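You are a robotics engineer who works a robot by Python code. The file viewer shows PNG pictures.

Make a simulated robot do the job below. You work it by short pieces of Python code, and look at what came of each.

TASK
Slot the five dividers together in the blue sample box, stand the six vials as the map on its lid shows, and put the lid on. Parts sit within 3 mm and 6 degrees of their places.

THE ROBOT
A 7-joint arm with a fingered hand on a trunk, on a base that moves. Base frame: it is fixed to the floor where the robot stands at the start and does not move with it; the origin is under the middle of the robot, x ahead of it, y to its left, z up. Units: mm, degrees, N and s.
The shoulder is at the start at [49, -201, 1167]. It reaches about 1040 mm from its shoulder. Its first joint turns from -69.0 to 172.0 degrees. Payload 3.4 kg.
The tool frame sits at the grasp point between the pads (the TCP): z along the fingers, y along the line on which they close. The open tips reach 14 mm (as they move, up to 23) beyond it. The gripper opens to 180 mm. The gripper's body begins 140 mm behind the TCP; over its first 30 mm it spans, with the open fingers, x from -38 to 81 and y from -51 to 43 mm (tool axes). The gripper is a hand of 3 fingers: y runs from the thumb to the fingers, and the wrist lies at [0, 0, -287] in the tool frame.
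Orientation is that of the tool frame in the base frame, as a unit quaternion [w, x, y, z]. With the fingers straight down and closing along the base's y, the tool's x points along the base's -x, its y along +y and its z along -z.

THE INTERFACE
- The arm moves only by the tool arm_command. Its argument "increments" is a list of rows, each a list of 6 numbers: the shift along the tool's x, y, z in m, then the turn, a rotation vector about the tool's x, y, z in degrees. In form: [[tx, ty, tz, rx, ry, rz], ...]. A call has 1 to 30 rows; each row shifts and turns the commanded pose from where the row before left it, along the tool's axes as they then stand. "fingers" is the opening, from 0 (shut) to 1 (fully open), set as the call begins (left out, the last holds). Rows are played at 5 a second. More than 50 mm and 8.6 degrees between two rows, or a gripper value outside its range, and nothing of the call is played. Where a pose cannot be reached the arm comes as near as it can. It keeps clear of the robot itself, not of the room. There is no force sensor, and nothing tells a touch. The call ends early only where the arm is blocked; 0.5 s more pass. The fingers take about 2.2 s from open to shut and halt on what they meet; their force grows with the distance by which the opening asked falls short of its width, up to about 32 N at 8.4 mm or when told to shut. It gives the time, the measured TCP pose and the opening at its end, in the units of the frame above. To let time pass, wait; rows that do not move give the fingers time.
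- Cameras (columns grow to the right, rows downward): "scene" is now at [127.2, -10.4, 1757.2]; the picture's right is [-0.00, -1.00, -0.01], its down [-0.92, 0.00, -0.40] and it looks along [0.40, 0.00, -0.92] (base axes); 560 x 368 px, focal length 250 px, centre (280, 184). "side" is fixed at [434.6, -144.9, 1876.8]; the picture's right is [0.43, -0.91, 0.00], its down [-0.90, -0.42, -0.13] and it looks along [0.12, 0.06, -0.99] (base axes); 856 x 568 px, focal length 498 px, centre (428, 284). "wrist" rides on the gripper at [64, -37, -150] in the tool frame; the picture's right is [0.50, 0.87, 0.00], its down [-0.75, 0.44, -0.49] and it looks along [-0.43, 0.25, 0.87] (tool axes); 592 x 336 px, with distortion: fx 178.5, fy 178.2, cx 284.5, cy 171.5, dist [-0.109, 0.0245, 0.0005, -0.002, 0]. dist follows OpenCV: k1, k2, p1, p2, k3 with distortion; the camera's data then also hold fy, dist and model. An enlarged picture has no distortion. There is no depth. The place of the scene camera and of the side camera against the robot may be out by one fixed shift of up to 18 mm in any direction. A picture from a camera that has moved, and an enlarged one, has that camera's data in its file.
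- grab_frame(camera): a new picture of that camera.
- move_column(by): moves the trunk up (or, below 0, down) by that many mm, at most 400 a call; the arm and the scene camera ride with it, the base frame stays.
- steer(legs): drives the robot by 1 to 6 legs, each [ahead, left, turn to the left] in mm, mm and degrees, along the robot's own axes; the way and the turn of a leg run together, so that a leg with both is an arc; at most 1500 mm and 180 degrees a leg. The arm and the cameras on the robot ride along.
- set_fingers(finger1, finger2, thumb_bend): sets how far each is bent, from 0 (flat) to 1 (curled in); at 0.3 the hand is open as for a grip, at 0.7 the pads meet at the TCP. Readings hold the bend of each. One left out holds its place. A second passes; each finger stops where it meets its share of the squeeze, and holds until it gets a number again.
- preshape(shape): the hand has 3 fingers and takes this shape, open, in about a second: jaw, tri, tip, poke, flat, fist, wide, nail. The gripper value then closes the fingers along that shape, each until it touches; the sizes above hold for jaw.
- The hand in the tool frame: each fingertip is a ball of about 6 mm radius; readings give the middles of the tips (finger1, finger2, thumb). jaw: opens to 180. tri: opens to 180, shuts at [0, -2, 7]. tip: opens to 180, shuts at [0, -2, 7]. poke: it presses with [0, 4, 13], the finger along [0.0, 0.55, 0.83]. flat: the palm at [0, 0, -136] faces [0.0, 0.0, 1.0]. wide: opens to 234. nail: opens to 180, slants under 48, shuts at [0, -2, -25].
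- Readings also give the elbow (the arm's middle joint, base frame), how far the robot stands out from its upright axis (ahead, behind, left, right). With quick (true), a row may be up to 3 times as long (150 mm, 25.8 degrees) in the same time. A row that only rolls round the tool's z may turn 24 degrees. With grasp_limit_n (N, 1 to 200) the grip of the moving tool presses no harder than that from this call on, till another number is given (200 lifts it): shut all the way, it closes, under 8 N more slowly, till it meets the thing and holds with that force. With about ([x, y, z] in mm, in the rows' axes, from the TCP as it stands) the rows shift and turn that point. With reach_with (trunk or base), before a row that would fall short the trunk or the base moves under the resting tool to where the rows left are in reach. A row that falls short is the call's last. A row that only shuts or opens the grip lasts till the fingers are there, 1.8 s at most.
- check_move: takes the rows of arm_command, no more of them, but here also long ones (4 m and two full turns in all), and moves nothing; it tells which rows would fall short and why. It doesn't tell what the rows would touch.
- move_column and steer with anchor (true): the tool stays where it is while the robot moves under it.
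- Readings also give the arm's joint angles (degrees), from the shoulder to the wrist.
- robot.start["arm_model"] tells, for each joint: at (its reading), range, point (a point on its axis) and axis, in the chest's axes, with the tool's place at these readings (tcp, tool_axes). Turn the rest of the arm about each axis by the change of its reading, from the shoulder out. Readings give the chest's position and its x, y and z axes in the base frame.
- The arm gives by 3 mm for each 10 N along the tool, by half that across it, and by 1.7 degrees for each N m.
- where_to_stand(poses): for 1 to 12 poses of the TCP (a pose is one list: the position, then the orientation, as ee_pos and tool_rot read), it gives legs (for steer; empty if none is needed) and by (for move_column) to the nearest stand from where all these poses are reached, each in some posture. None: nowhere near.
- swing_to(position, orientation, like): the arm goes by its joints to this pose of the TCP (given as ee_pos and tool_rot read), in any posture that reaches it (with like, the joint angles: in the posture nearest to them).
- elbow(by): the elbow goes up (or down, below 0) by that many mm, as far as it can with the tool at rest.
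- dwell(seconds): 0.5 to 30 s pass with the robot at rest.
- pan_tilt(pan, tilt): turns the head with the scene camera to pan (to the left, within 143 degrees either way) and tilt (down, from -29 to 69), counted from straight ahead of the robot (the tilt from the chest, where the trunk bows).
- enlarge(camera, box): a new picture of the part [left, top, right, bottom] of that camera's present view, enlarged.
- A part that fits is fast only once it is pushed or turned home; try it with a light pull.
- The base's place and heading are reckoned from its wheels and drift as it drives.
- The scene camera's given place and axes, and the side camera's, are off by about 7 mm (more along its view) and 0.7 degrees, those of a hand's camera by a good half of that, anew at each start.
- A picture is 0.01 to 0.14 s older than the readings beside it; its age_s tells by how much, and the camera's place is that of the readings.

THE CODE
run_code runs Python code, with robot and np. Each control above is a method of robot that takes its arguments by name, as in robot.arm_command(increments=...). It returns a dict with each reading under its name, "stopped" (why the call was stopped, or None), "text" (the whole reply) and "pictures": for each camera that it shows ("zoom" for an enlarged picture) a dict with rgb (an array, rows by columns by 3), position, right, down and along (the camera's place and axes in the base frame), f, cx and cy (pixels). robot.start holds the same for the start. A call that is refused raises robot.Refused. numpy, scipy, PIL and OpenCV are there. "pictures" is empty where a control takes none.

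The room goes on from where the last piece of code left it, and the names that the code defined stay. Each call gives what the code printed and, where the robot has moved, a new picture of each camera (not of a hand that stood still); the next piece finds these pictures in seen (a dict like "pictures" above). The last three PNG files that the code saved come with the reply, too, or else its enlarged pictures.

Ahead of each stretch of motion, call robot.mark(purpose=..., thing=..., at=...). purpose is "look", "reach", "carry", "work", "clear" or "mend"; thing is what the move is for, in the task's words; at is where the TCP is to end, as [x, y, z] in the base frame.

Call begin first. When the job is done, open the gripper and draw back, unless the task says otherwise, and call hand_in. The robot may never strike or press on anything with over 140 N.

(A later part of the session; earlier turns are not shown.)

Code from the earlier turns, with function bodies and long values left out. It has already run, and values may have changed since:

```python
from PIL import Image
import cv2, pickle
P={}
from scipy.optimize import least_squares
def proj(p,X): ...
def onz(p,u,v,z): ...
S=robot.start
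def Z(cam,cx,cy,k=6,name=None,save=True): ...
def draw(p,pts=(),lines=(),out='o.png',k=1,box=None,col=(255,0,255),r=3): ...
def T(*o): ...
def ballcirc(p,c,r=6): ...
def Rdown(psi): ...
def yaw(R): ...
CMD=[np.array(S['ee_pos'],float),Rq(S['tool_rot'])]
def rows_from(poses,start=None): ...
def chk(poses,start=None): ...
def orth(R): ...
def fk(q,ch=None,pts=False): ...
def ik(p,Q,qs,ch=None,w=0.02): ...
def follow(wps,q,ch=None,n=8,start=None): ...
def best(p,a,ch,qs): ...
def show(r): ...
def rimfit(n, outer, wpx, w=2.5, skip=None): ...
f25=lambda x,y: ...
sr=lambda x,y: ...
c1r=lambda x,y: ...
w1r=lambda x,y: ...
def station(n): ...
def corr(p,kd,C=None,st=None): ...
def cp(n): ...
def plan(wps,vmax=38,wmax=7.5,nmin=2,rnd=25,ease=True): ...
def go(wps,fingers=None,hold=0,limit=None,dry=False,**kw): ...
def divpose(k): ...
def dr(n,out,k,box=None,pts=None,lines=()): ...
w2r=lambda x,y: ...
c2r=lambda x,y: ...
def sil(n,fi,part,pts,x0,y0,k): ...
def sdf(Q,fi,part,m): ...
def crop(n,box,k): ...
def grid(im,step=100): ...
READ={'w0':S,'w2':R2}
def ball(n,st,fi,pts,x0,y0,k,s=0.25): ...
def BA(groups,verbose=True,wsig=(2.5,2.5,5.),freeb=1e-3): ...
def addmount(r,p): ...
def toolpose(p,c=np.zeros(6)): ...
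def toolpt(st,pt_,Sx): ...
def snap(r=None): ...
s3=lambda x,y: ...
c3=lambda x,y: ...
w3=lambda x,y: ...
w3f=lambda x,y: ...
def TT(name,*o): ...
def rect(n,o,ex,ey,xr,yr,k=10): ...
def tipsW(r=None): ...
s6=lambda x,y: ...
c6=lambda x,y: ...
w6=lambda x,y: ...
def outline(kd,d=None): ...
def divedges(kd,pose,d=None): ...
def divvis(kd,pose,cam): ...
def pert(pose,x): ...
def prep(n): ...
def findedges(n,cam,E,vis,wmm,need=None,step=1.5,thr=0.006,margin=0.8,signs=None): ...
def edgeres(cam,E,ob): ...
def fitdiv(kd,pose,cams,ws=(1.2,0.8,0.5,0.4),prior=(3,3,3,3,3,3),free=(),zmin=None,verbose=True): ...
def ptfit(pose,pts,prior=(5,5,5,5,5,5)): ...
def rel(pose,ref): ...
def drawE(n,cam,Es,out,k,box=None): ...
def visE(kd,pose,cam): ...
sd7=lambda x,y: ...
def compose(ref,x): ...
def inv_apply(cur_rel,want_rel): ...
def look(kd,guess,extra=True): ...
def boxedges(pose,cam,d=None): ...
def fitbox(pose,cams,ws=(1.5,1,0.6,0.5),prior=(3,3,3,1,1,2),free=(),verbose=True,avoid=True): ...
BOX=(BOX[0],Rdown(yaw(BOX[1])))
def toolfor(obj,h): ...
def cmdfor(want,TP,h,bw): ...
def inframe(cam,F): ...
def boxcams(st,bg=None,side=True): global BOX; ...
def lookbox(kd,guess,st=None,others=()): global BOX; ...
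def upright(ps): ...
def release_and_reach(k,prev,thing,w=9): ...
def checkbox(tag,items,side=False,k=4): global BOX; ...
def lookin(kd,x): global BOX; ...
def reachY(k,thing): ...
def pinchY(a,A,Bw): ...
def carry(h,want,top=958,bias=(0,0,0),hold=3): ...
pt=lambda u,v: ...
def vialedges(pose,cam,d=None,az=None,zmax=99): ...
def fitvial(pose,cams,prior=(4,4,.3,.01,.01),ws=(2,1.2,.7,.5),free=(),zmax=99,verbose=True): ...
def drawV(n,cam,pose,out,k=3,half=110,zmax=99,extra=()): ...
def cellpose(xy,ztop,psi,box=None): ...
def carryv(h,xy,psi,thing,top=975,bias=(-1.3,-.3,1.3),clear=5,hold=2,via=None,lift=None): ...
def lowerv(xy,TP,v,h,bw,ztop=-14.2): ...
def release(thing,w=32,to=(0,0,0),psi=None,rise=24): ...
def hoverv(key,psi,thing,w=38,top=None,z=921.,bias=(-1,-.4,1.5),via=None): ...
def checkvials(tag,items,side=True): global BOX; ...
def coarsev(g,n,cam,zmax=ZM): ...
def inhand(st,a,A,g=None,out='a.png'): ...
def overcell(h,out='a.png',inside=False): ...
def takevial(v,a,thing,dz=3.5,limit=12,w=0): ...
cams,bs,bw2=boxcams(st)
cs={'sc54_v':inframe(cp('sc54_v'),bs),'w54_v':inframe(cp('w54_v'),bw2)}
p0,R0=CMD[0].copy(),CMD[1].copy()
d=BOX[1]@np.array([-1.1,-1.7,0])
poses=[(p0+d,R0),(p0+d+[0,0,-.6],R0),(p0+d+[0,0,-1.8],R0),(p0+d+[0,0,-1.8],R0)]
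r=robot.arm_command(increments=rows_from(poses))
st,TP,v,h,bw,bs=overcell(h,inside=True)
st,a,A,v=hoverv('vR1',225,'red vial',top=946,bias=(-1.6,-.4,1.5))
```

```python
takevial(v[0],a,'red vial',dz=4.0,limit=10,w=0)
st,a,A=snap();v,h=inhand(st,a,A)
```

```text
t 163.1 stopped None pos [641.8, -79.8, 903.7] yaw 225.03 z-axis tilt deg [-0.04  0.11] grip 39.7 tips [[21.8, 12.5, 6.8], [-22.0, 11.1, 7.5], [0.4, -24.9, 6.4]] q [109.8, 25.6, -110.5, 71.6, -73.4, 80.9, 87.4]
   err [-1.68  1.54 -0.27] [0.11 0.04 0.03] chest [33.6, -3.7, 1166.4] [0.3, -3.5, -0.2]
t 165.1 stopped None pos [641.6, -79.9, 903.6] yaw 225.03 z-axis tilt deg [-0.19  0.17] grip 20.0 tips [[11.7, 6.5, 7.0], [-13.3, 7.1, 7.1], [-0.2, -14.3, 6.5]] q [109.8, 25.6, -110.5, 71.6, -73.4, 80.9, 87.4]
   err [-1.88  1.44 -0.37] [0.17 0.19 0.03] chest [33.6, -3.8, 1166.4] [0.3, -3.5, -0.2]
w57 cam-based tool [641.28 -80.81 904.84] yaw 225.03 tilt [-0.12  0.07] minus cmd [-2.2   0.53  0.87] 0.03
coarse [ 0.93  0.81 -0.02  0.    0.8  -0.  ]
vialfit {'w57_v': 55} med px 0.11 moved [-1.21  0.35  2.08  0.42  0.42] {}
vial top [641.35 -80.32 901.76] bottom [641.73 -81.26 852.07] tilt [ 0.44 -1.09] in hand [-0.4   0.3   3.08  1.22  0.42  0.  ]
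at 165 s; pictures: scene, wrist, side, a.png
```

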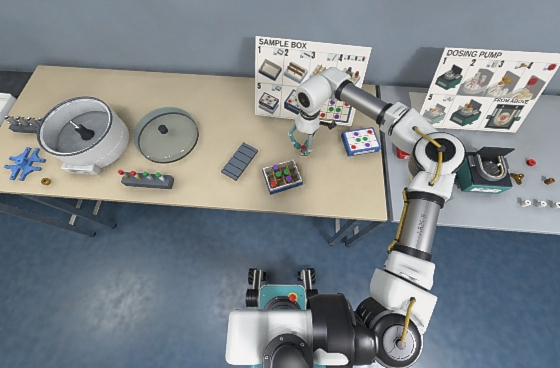

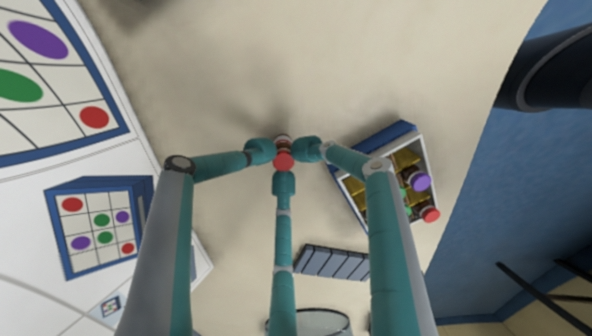

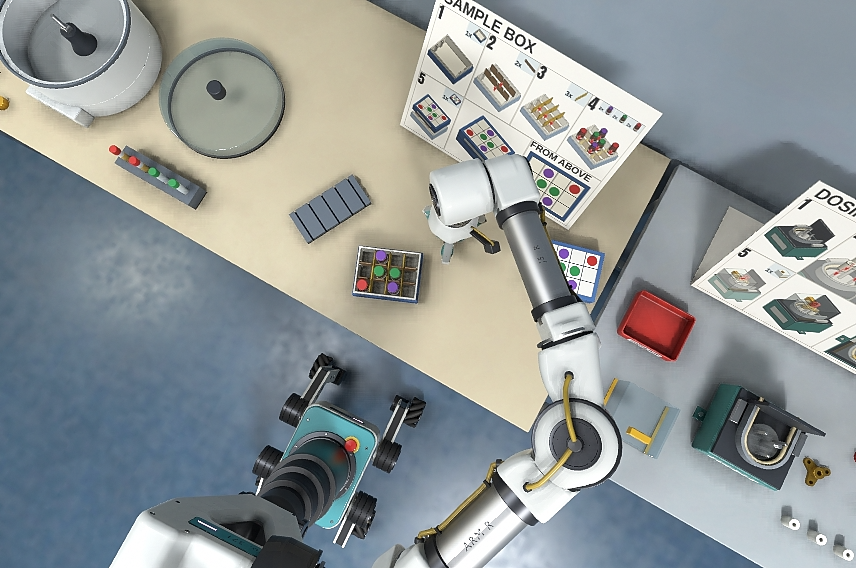

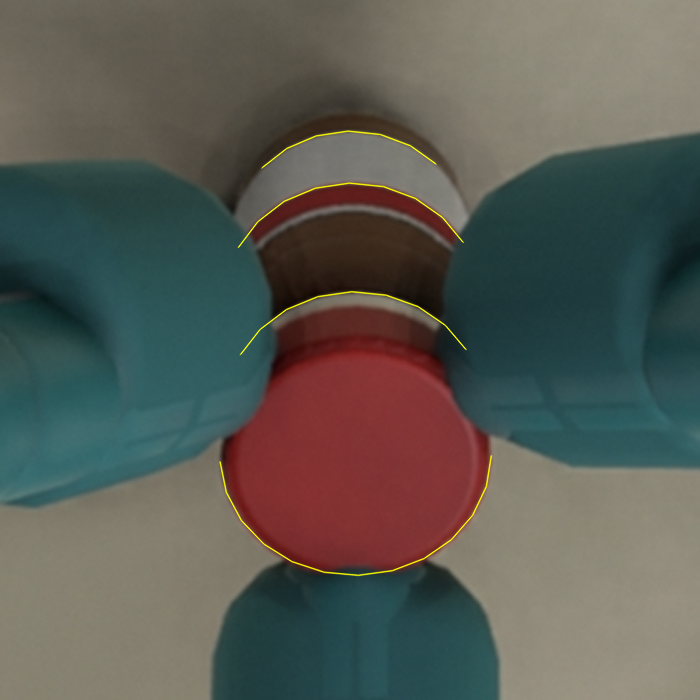

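```python
carryv(h,(45,-30),238,'red vial',top=962,bias=(-1.3,0,1.2),lift=955)
st,TP,v,h,bw,bs=overcell(h)
```

```text
t 167.3 stopped None pos [572.7, -29.3, 947.0] yaw 237.99 z-axis tilt deg [-0.97  1.04] grip 19.6 tips [[11.7, 6.5, 7.0], [-13.3, 7.1, 7.1], [-0.2, -14.3, 6.5]] q [114.0, 25.5, -107.4, 83.2, -71.3, 82.9, 86.0]
   err [-0.61  1.24 -0.03] [ 0.03  0.16 -0.  ] chest [33.4, -3.5, 1166.3] [0.3, -3.5, -0.2]
w58 cam-based tool [572.32 -31.04 946.58] yaw 237.99 tilt [-1.02  1.  ] minus cmd [-0.99 -0.5  -0.45] -0.01
coarse [ 0.94 -0.02 -0.19  0.   -0.8  -0.  ]
vialfit {'w58_v': 54} med px 0.09 moved [ 0.04  0.11 -0.17  0.74 -0.18] {}
boxfit {'sc58_b': 424} med px 0.13 moved [-0.06 -0.02  0.    0.   -0.   -0.02] {}
boxfit {'w58_b': 294} med px 0.13 moved [ 1.2   0.52  0.79 -0.    0.07 -0.02] {}
in hand [-0.38  0.22  2.91  1.16  0.24  0.  ] 
in box: top [ 44.59 -30.62 -53.96] bottom [ 44.34 -30.54  -4.26] lean [-0.29  0.09]
at 167 s; pictures: scene, wrist, side, c.png, a.png, b.png
```

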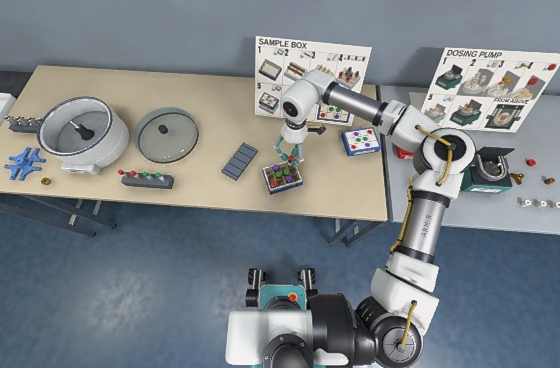

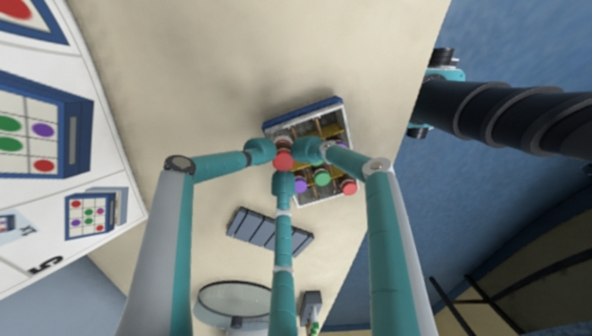

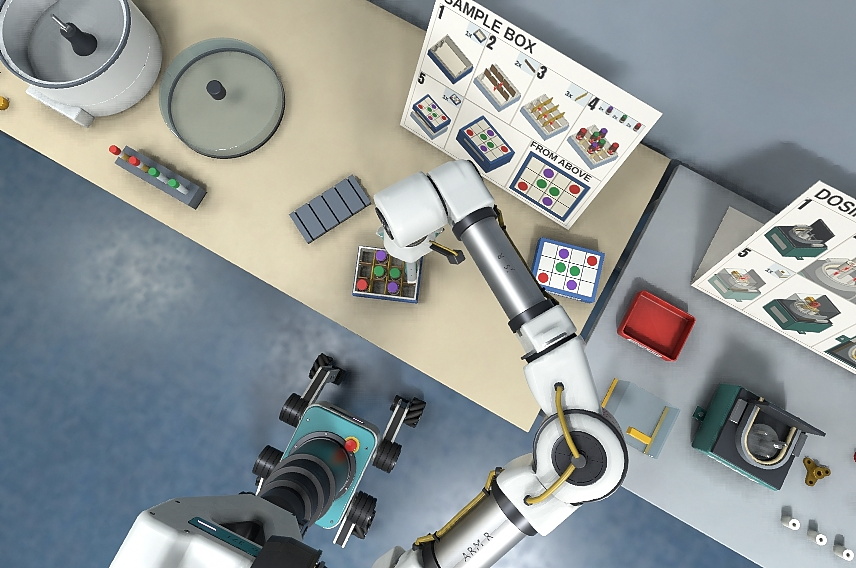

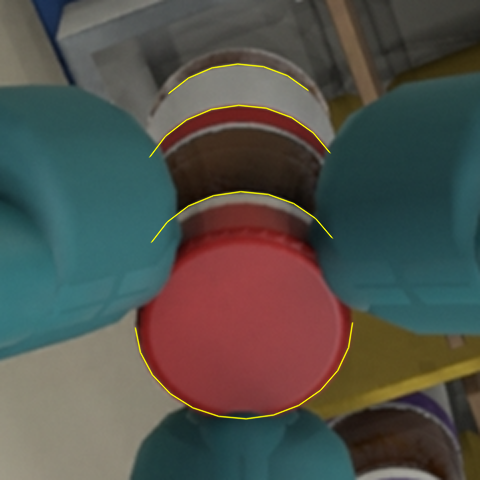

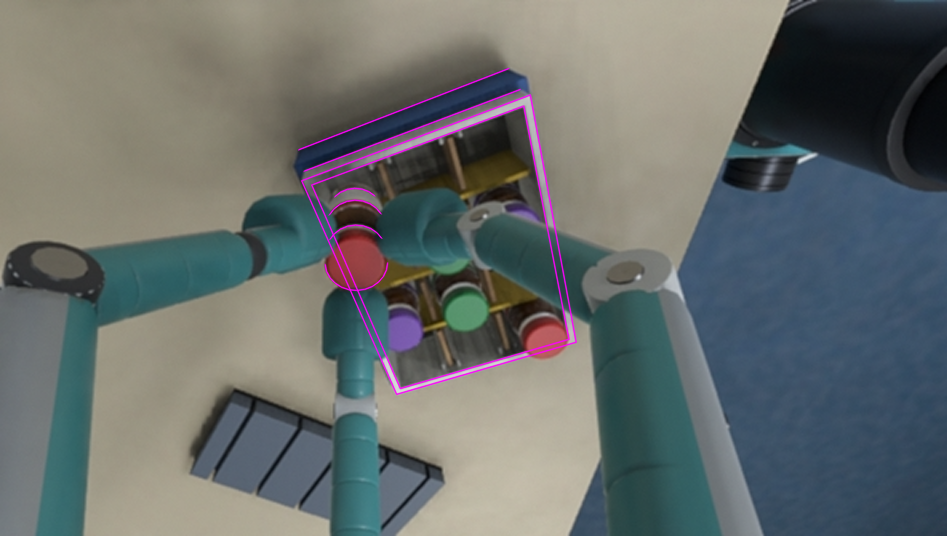

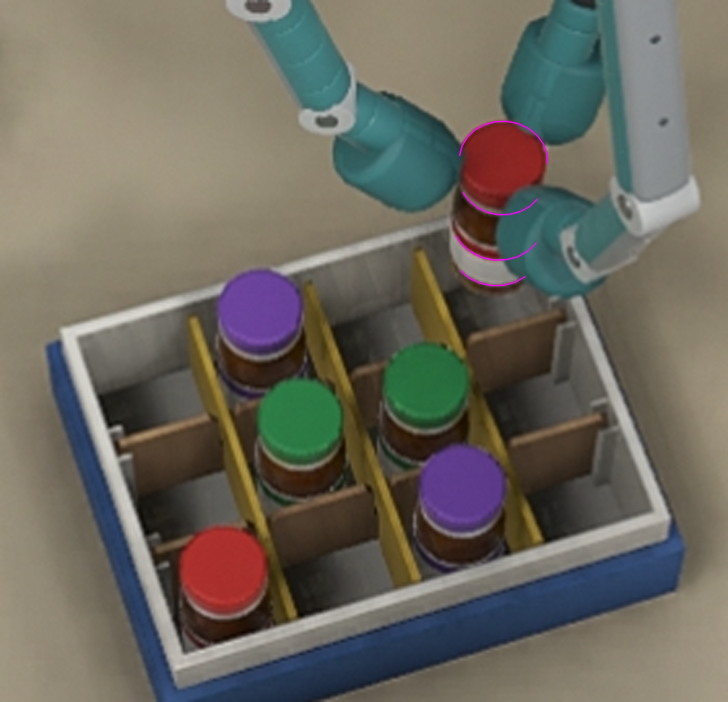

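```python
lowerv((45.1,-30.0),TP,v,h,bw,ztop=-13.8)
st,TP,v,h,bw,bs=overcell(h,inside=True)
```

```text
t 169.2 stopped None pos [571.5, -30.7, 908.3] yaw 238.05 z-axis tilt deg [-1.07  0.98] grip 19.4 tips [[11.7, 6.5, 7.0], [-13.2, 8.8, 6.8], [-0.2, -14.3, 6.5]] q [110.9, 25.6, -108.6, 84.1, -73.7, 79.8, 86.6]
   err [-1.39  0.55  1.42] [0.17 0.42 0.05] chest [33.3, -3.5, 1166.3] [0.3, -3.5, -0.2]
w59 cam-based tool [571.51 -31.35 909.42] yaw 238.06 tilt [-0.99  1.11] minus cmd [-1.38 -0.11  2.55] 0.06
vialfit {'w59_v': 38} med px 0.20 moved [-0.12  0.31  0.71  0.15 -0.26] {}
boxfit {'sc59_b': 395} med px 0.13 moved [-0.03  0.03  0.    0.   -0.   -0.03] {}
boxfit {'w59_b': 257} med px 0.14 moved [ 0.29  0.37 -1.69 -0.    0.06 -0.08] {}
in hand [-0.49  0.52  3.62  1.31 -0.03 -0.  ] 
in box: top [ 45.18 -29.5  -13.62] bottom [ 44.81 -29.74  36.08] lean [-0.43 -0.27]
at 169 s; pictures: scene, wrist, side, c.png, a.png, b.png
```

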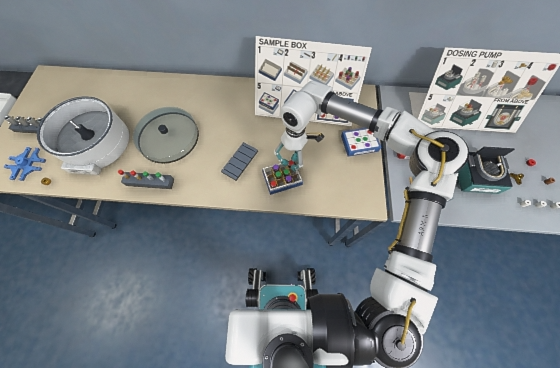

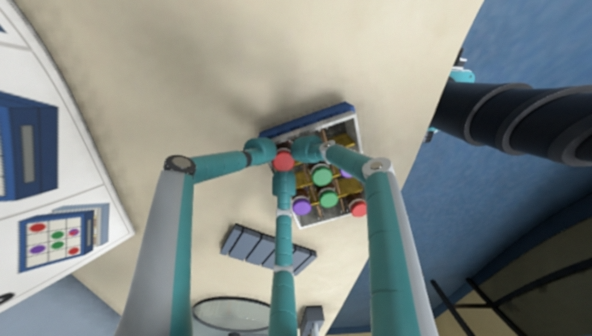

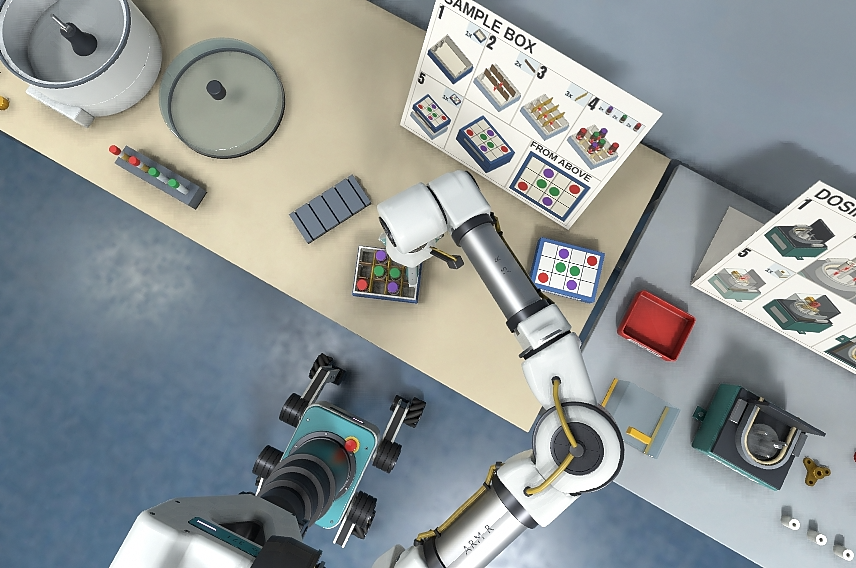

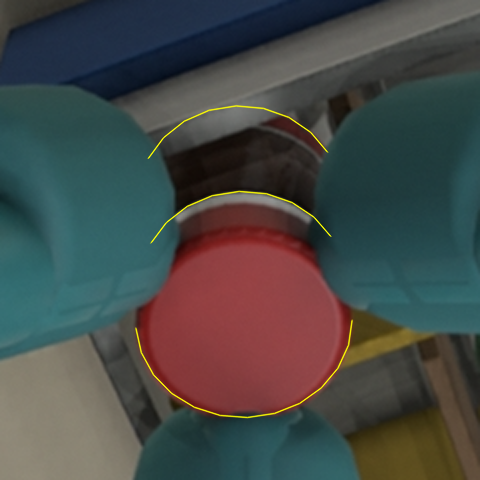

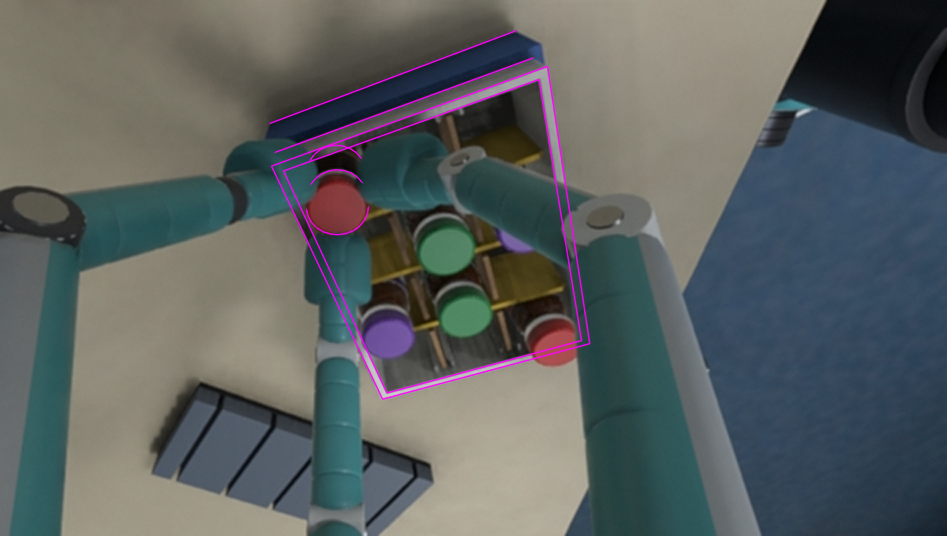

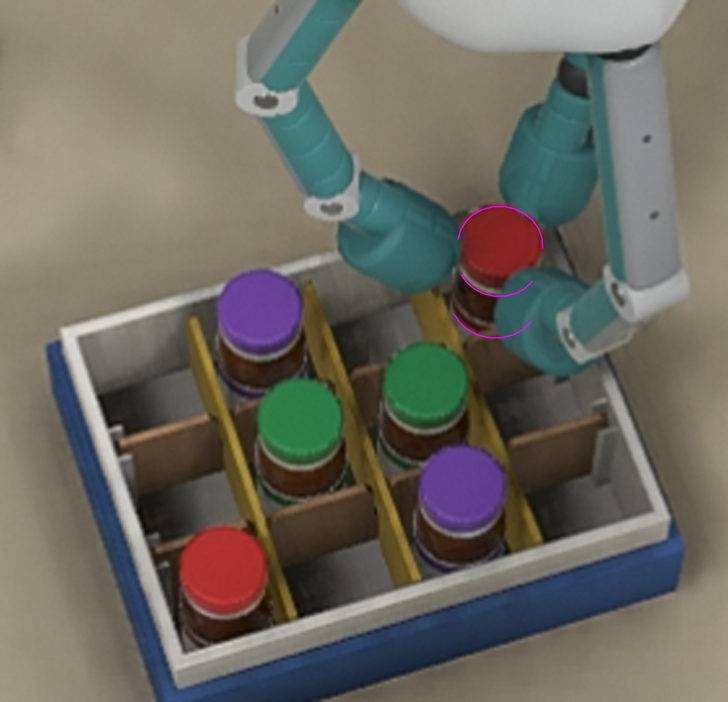

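```python
Z('side',566,270,6,'sd59_l',False);Z('scene',360,141,7,'sc59_l',False)
Image.fromarray(P['sd59_l']['rgb']).save('a.png');Image.fromarray(crop('sc59_l',(0,0,560,368),2)).save('b.png')
Z('scene',385,160,4,'sc59_e',False);Image.fromarray(crop('sc59_e',(0,0,560,368),2)).save('c.png')
for k,r in list(READ.items()):
    t=np.array(r['fingertips']);print(k,r['grip_width'],r['bend'],np.hypot(t[:,0],t[:,1]).round(1),t[:,2]) if k in('w0','w1','w2','w3','w34','w38','w42','w47') else None
print(S['bend'],S['fingertips'],S['grip_width'])
```

```text
w0 180.2 [0.3, 0.3, 0.3] [96.2 95.6 96.3] [7.7 6.6 6.8]
w2 22.2 [0.66, 0.66, 0.65] [16.  16.4 14.6] [6.6 6.9 6.6]
Traceback (most recent call last):
  File "code109", line 5, in <module>
    t=np.array(r['fingertips']);print(k,r['grip_width'],r['bend'],np.hypot(t[:,0],t[:,1]).round(1),t[:,2]) if k in('w0','w1','w2','w3','w34','w38','w42','w47') else None
               ~^^^^^^^^^^^^^^
KeyError: 'fingertips'
at 169 s; pictures: a.png, b.png, c.png
```

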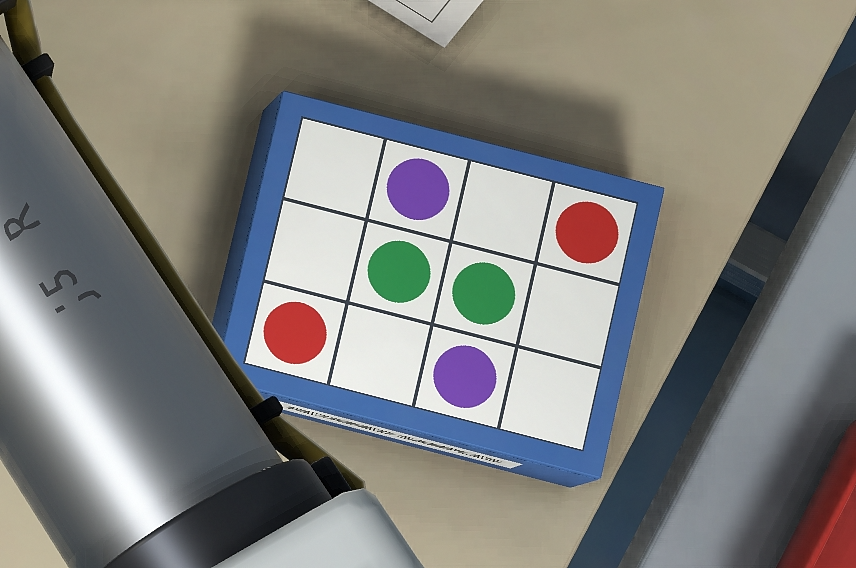

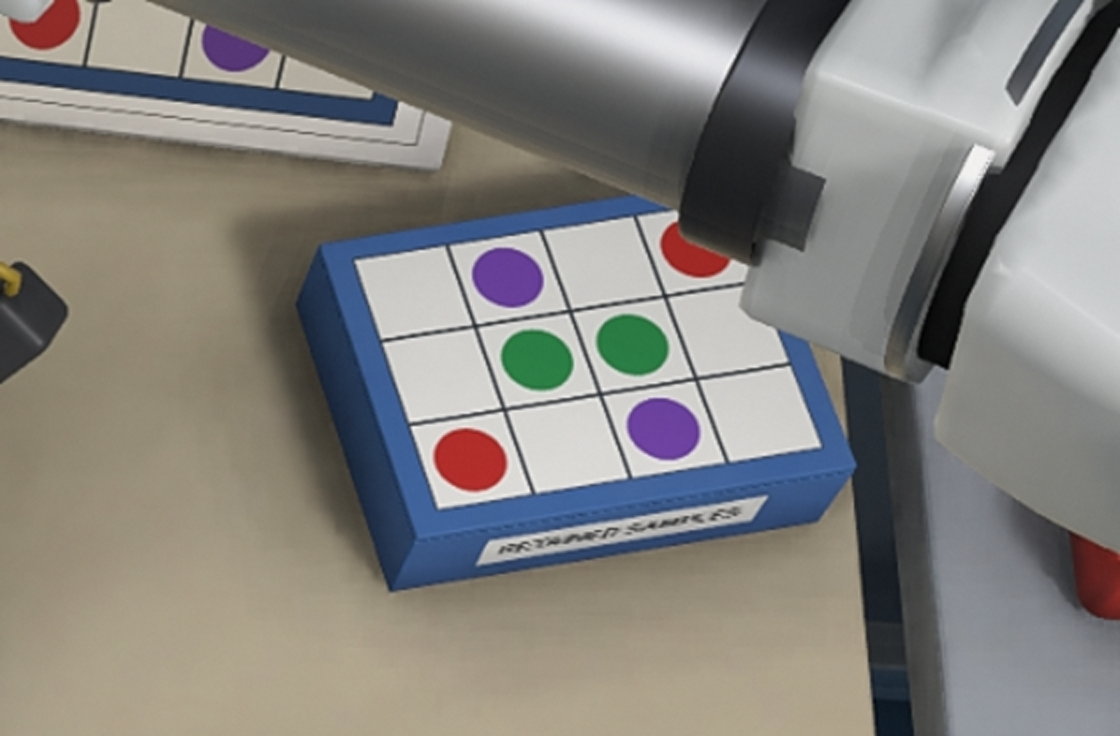

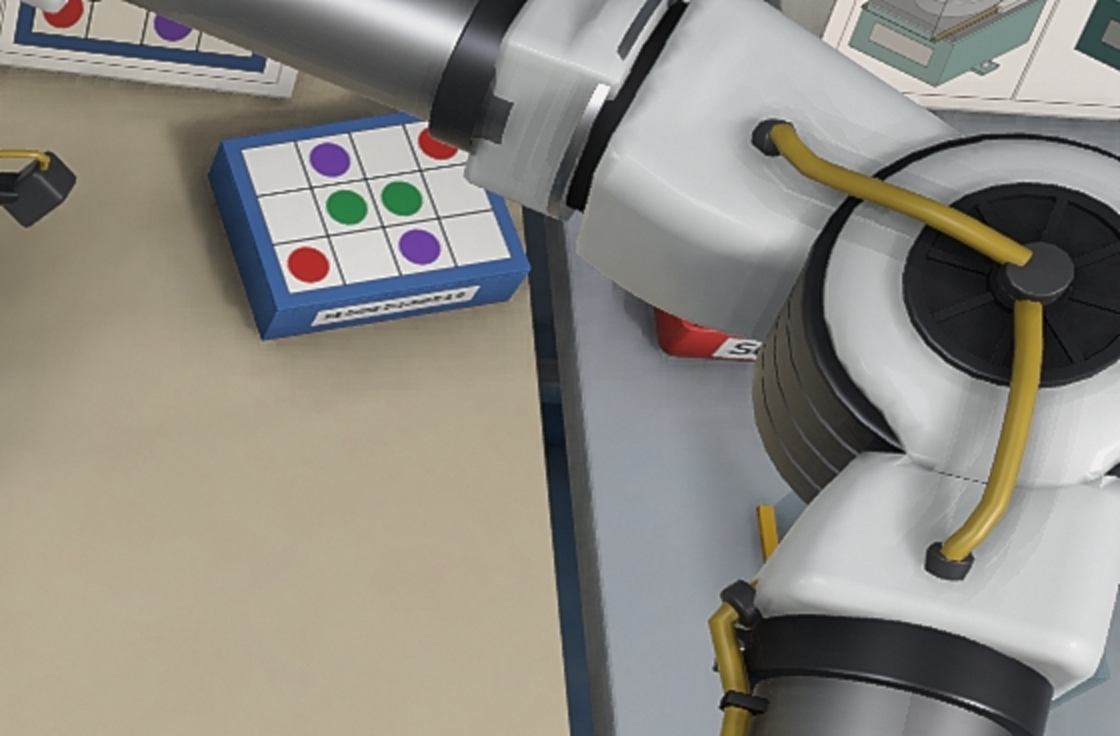

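```python
LD=dict(A=65.5,B=50.5,H=31.5,ma=58.,mb=43.4,px=29.1,py=29.1,rd=10.6)
DOTS=[(-.5,-1),(1.5,-1),(-.5,0),(.5,0),(-1.5,1),(.5,1)]
def lidedges(pose,cam,d=None):
    d=d or LD;c,R=pose;l=R.T@(cam-c);E=[];vis=[]
    def ring(a,b,z,v):
        V=np.array([[-a,-b,z],[a,-b,z],[a,b,z],[-a,b,z]])
        for i in range(4): E.append((V[i],V[(i+1)%4]));vis.append(v[i])
    out=[l[1]<-d['B'],l[0]>d['A'],l[1]>d['B'],l[0]<-d['A']]
    ring(d['A'],d['B'],0,[not o for o in out]);ring(d['ma'],d['mb'],0,[True]*4);ring(d['A'],d['B'],d['H'],out)
    t=np.linspace(0,2*np.pi,13);rr=d['rd']/np.cos(np.pi/12)
    for i,j in DOTS:
        V=np.c_[i*d['px']+rr*np.cos(t),j*d['py']+rr*np.sin(t),0*t];E.extend(zip(V[:-1],V[1:]));vis.extend([True]*12)
    return np.array(E)@R.T+c,np.array(vis)
def fitlid(pose,cams,ws=(2,1.2,.7,.5),prior=(3,3,3,1,1,2),free=(),verbose=True,nobottom=False):
    p0=pose;x=np.zeros(6+len(free));dd=lambda x:{**LD,**{k:LD[k]+x[6+i] for i,k in enumerate(free)}}
    for w in ws:
        obs={}
        for n,c in cams.items():
            m=prep(n)[1];m['teal']&=cv2.cvtColor(cv2.GaussianBlur(P[n]['rgb'],(0,0),.8),cv2.COLOR_RGB2HSV)[...,0]>83
            E,vis=lidedges(pert(p0,x),c['position'],dd(x))
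            if nobottom: vis[8:12]=False
            v1=vis.copy();v1[12:]=False;v2=vis.copy();v2[:12]=False
            obs[n]=np.r_[findedges(n,c,E,v1,w,step=2.5,margin=3),findedges(n,c,E,v2,w,step=6,margin=2.55*0+E[12:13].std()*0+2.5) if False else np.zeros((0,3))]
            Em=E.copy();mid=E[12:].mean(1,keepdims=True);Em[12:]=mid+(E[12:]-mid)*.3
            obs[n]=np.r_[obs[n],findedges(n,c,Em,v2,w,step=6,margin=.55) if c['f']/np.linalg.norm(pose[0]-c['position'])>1.85 else findedges(n,c,E,v2,w,step=6,margin=2.5)]
        def f(x):
            return np.concatenate([edgeres(cams[n],lidedges(pert(p0,x),cams[n]['position'],dd(x))[0],o)/0.5 for n,o in obs.items() if len(o)]+[np.repeat(x[:6]/prior/4,16),x[6:]/1.0])
        s=least_squares(f,x,loss='cauchy');x=s.x
    no=sum(len(o) for o in obs.values())
    if verbose: print('lidfit',{n:len(o) for n,o in obs.items()},'med px %.2f'%(np.median(abs(s.fun[:no]))*.5),'moved',x[:6],{k:round(float(dd(x)[k]),2) for k in free})
    return pert(p0,x),dd(x)
def drawL(n,cam,pose,out,k=1.5,box=None,extra=()):
    E,vis=lidedges(pose,cam['position']);draw(cam,[],list(E[vis])+list(extra),out=out,k=k,box=box,col=(255,255,0))
LID=(np.array([690.2,-319.8,882.7]),Rdown(280.5))
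LID,d_=fitlid(LID,{n:cp(n) for n in('sd59_l','sc59_l')},prior=(3,3,1,.01,.01,2),free=('A','B','H','ma','mb','px','py','rd'));print(LID[0],yaw(LID[1]))
LD.update(d_)
drawL('sd59_l',cp('sd59_l'),LID,'a.png',2,(180,60,700,520));drawL('sc59_l',cp('sc59_l'),LID,'b.png',3,(120,70,460,320))
for k,r in list(READ.items()):
    if 'fingertips' in r:
        t=np.array(r['fingertips'])
        if r['grip_width']>33: print(k,r['grip_width'],r['bend'],np.hypot(t[:,0],t[:,1]).round(1),t[:,2])
print(T(('sd46_f',(541,436)),('sc46_f',(388,222))), onz(cp('sd46_f'),618,330,880), onz(cp('sd46_f'),640,291,880))
```

```text
lidfit {'sd59_l': 402, 'sc59_l': 371} med px 0.15 moved [-0.03  0.15 -0.39 -0.   -0.    0.04] {'A': 65.74, 'B': 50.56, 'H': 33.03, 'ma': 57.6, 'mb': 43.02, 'px': 29.1, 'py': 29.08, 'rd': 10.43}
[ 690.05 -319.8   883.09] 280.4646257739311
w0 180.2 [0.3, 0.3, 0.3] [96.2 95.6 96.3] [7.7 6.6 6.8]
w34 38.6 [0.61, 0.62, 0.61] [24.5 26.  25.5] [8.4 6.4 7.1]
w38 40.1 [0.61, 0.62, 0.61] [24.7 25.2 25.5] [7.3 7.3 7.5]
w42 39.6 [0.62, 0.62, 0.61] [26.  25.2 25.3] [7.  6.4 7.3]
w47 37.8 [0.62, 0.62, 0.61] [25.4 24.8 25. ] [6.9 8.  7.3]
w51 38.3 [0.62, 0.62, 0.61] [25.7 25.  25.4] [7.5 7.5 6.5]
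w56 39.7 [0.62, 0.62, 0.61] [25.1 24.6 24.9] [6.8 7.5 6.4]
(array([ 368.12, -419.6 ,  787.21]), [7.7, 7.7]) [ 621.21 -458.35  880.  ] [ 711.94 -468.73  880.  ]
at 169 s; pictures: a.png, b.png
```

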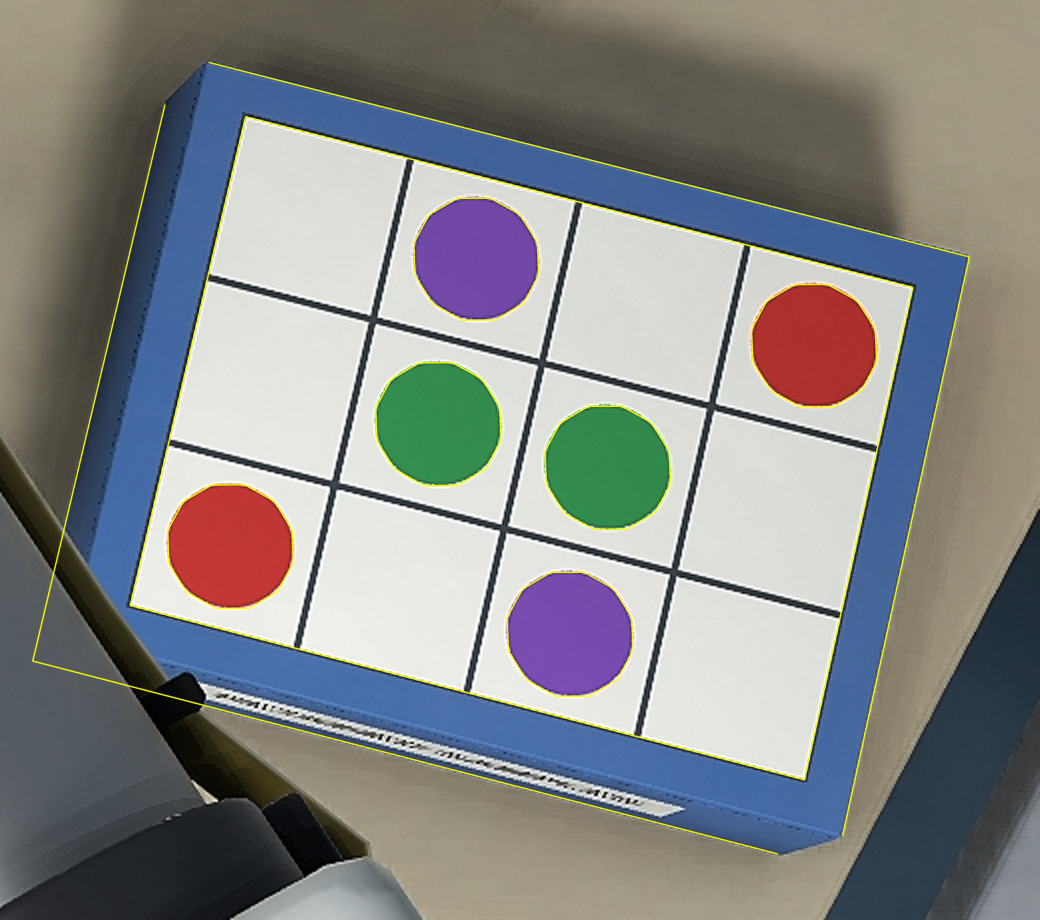

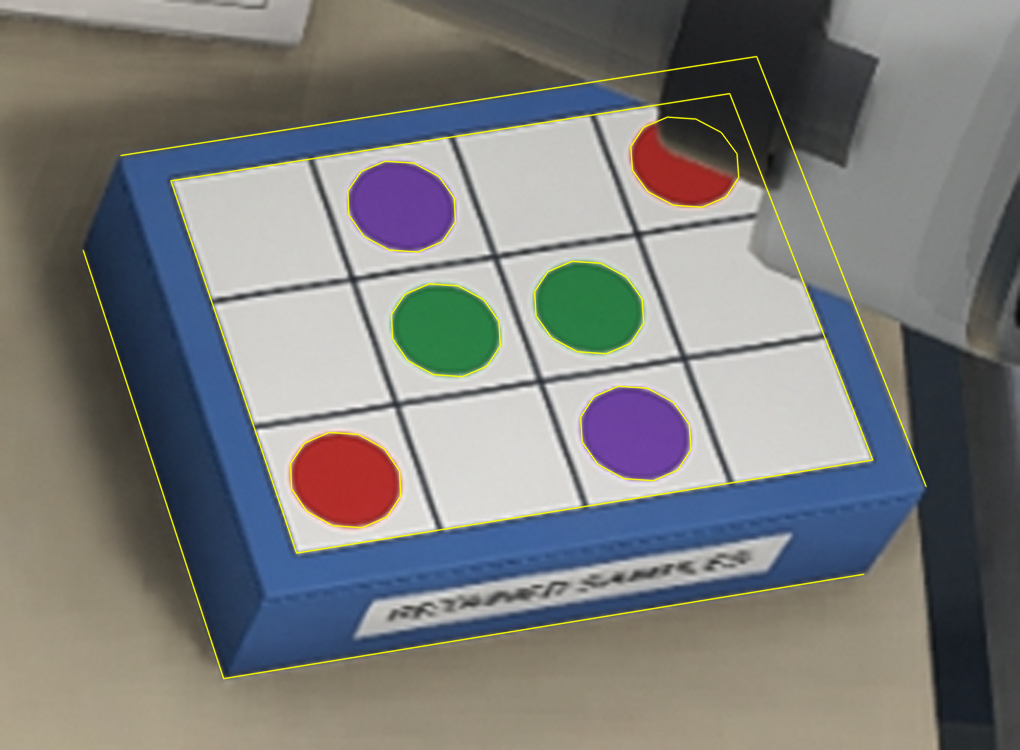

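```python
Z('side',545,425,8,'sd59_g',False);Z('scene',388,215,8,'sc59_g',False)
Image.fromarray(P['sd59_g']['rgb']).save('a.png');Image.fromarray(crop('sc59_g',(0,0,560,368),1.5)).save('b.png');Image.fromarray(crop('w51_full',(200,0,400,140),5)).save('c.png')
```

```text
at 169 s; pictures: a.png, b.png, c.png
```

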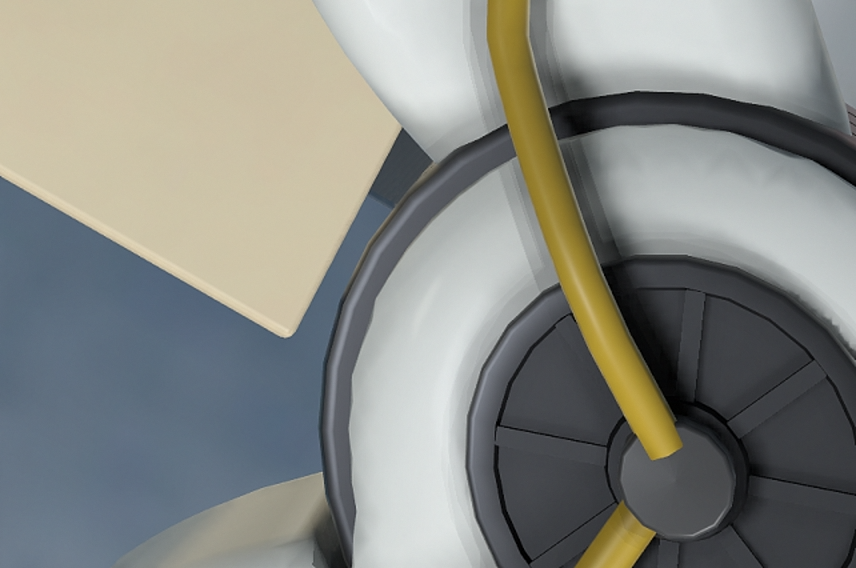

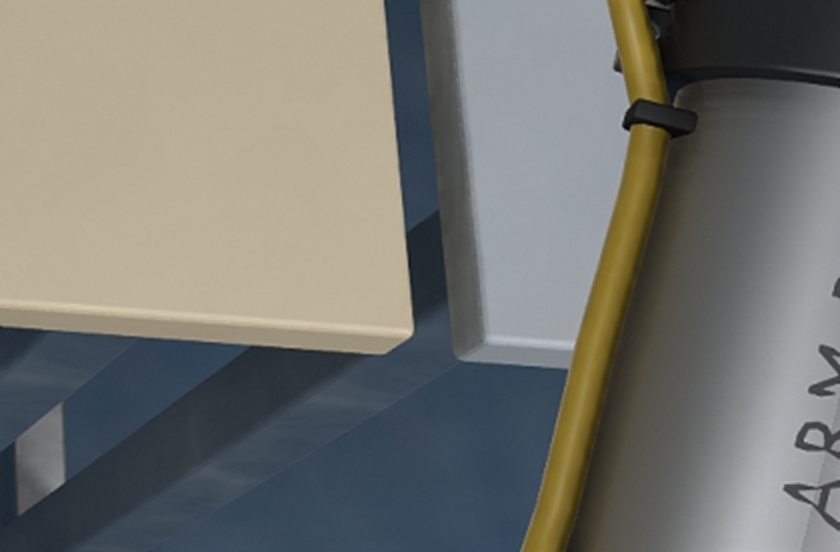

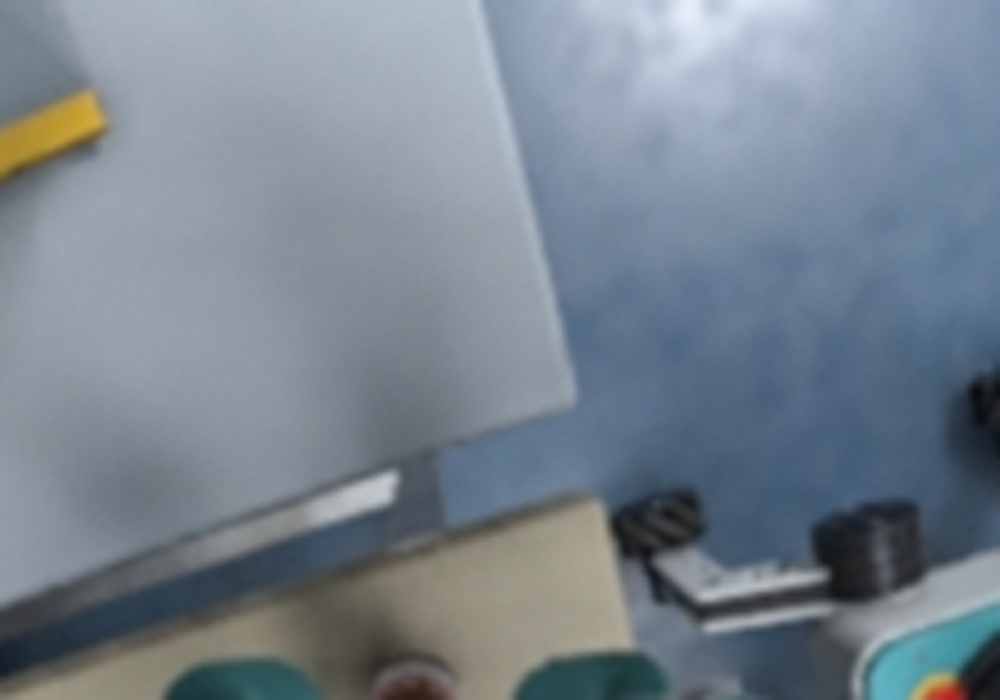

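```python
print(T(('sc59_g',(484/1.5,340/1.5)),('w51_full',(200+574/5-.4,400/5-.4))))
print(T(('sc59_g',(411/1.5,334/1.5)),('w51_full',(200+598/5-.4,497/5-.4))))
for k,r in READ.items():
    if 'fingertips' not in r: print(k,r.keys())
Image.fromarray(S['pictures']['wrist']['rgb']).resize((1184,672),Image.BICUBIC).save('a.png')
p=S['pictures']['scene'];Image.fromarray(p['rgb']).resize((1120,736),Image.BICUBIC).save('b.png')
p=S['pictures']['side'];Image.fromarray(p['rgb']).save('c.png')
```

```text
(array([ 363.61, -405.12,  847.75]), [1.2, 1.2])
(array([ 364.94, -383.66,  847.41]), [0.4, 0.4])
w1 dict_keys(['ee_pos', 'tool_rot'])
at 169 s; pictures: a.png, b.png, c.png
```

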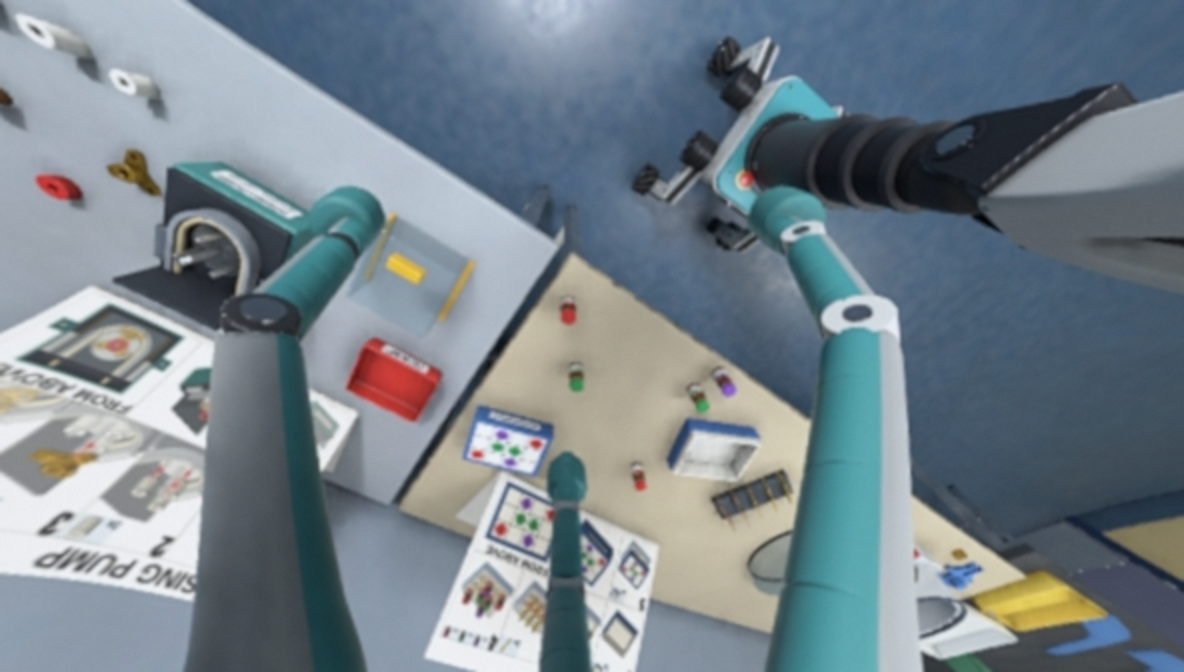

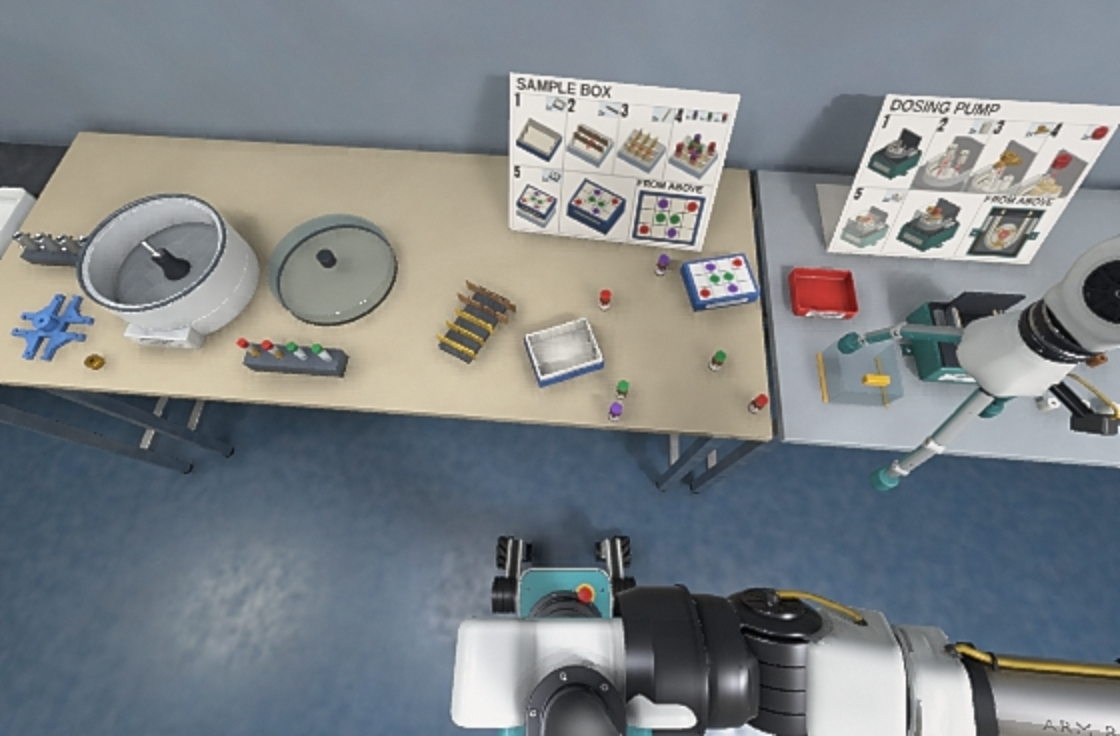

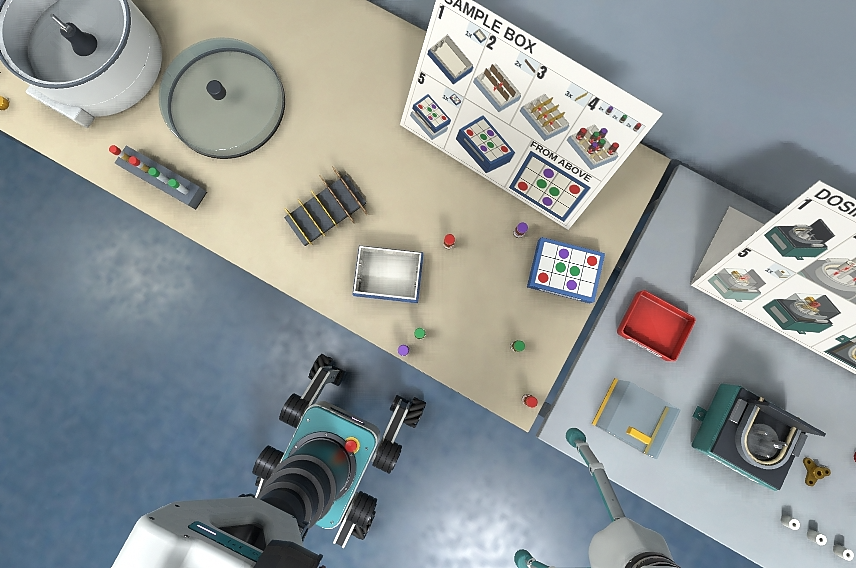

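```python
release('red vial',32,to=(1,-4,3),psi=239,rise=28)
YC=26.;GZ=876.
psi=yaw(LID[1]);g=LID[0]+LID[1]@[0,YC,0];g[2]=GZ;hv=g+[1.3,.3,28];e=CMD[0].copy()
robot.mark(purpose='reach',thing='lid',at=[float(q) for q in g])
m=(e+hv)/2;m[2]=950
r=go([(m,262),(hv+[-2,6,14],psi),(hv,psi)],fingers=171,hold=1,rnd=16,limit=15)
st,a,A=snap()
uv=proj(cp(st+'_full'),LID[0])[0];Z('wrist',uv[0],uv[1],1.8,st+'_l',False)
L,_=fitlid(LID,{st+'_l':cp(st+'_l')},ws=(3,2,1.2,.7,.5),prior=(3,3,3,.1,.1,2))
print('lid in hand',rel(L,(a,A)),r['bend'])
drawL(st+'_l',cp(st+'_l'),L,'a.png',2,extra=[ballcirc(cp(st+'_l'),t) for t in tipsW()])
VS=[(-15,-30),(-15,0),(15,0),(15,30),(-45,30),(45,-30)]
checkvials('60',VS,side=True)
```

```text
t 172.0 stopped None pos [573.5, -35.3, 937.6] yaw 238.92 z-axis tilt deg [-0.16  0.04] grip 31.3 tips [[18.9, 11.2, 6.5], [-19.0, 11.3, 7.1], [0.5, -21.6, 7.3]] q [113.5, 25.8, -107.6, 84.3, -73.2, 82.6, 86.0]
   err [-0.39 -0.05 -0.28] [ 0.04  0.16 -0.08] chest [33.4, -3.6, 1166.3] [0.3, -3.5, -0.2]
t 174.9 stopped None pos [664.5, -325.5, 902.5] yaw 280.30 z-axis tilt deg [-0.26  0.22] grip 173.8 tips [[80.2, 45.9, 8.2], [-80.1, 46.0, 6.5], [0.5, -91.5, 7.6]] q [108.3, 46.1, -108.9, 65.3, -78.0, 85.1, 6.9]
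   err [-1.28 -1.28 -1.5 ] [ 0.22  0.26 -0.16] chest [33.4, -6.2, 1167.6] [0.3, -3.5, -0.2]
w60 cam-based tool [ 663.62 -325.35  905.14] yaw 280.35 tilt [-0.26  0.23] minus cmd [-2.16 -1.13  1.14] -0.11
lidfit {'w60_l': 416} med px 0.22 moved [ 0.1   0.14 -0.68  0.05  0.01  0.05] {}
lid in hand [ -0.51 -26.93  21.27   0.26   0.29  -0.06] [0.32, 0.32, 0.31]
(-15, -30) top [-15.74 -31.12 -14.01] off [-0.74 -1.12]
(-15, 0) top [-15.62  -0.24 -13.85] off [-0.62 -0.24]
(15, 0) top [ 15.89   0.16 -13.85] off [0.89 0.16]
(15, 30) top [ 15.19  28.61 -14.26] off [ 0.19 -1.39]
(-45, 30) top [-44.82  30.66 -13.72] off [0.18 0.66]
(45, -30) top [ 45.08 -29.84 -13.7 ] off [0.08 0.16]
box [529.18   3.26 890.46] 288.4531375004133
at 175 s; pictures: scene, wrist, side, a.png, b.png, c.png
```

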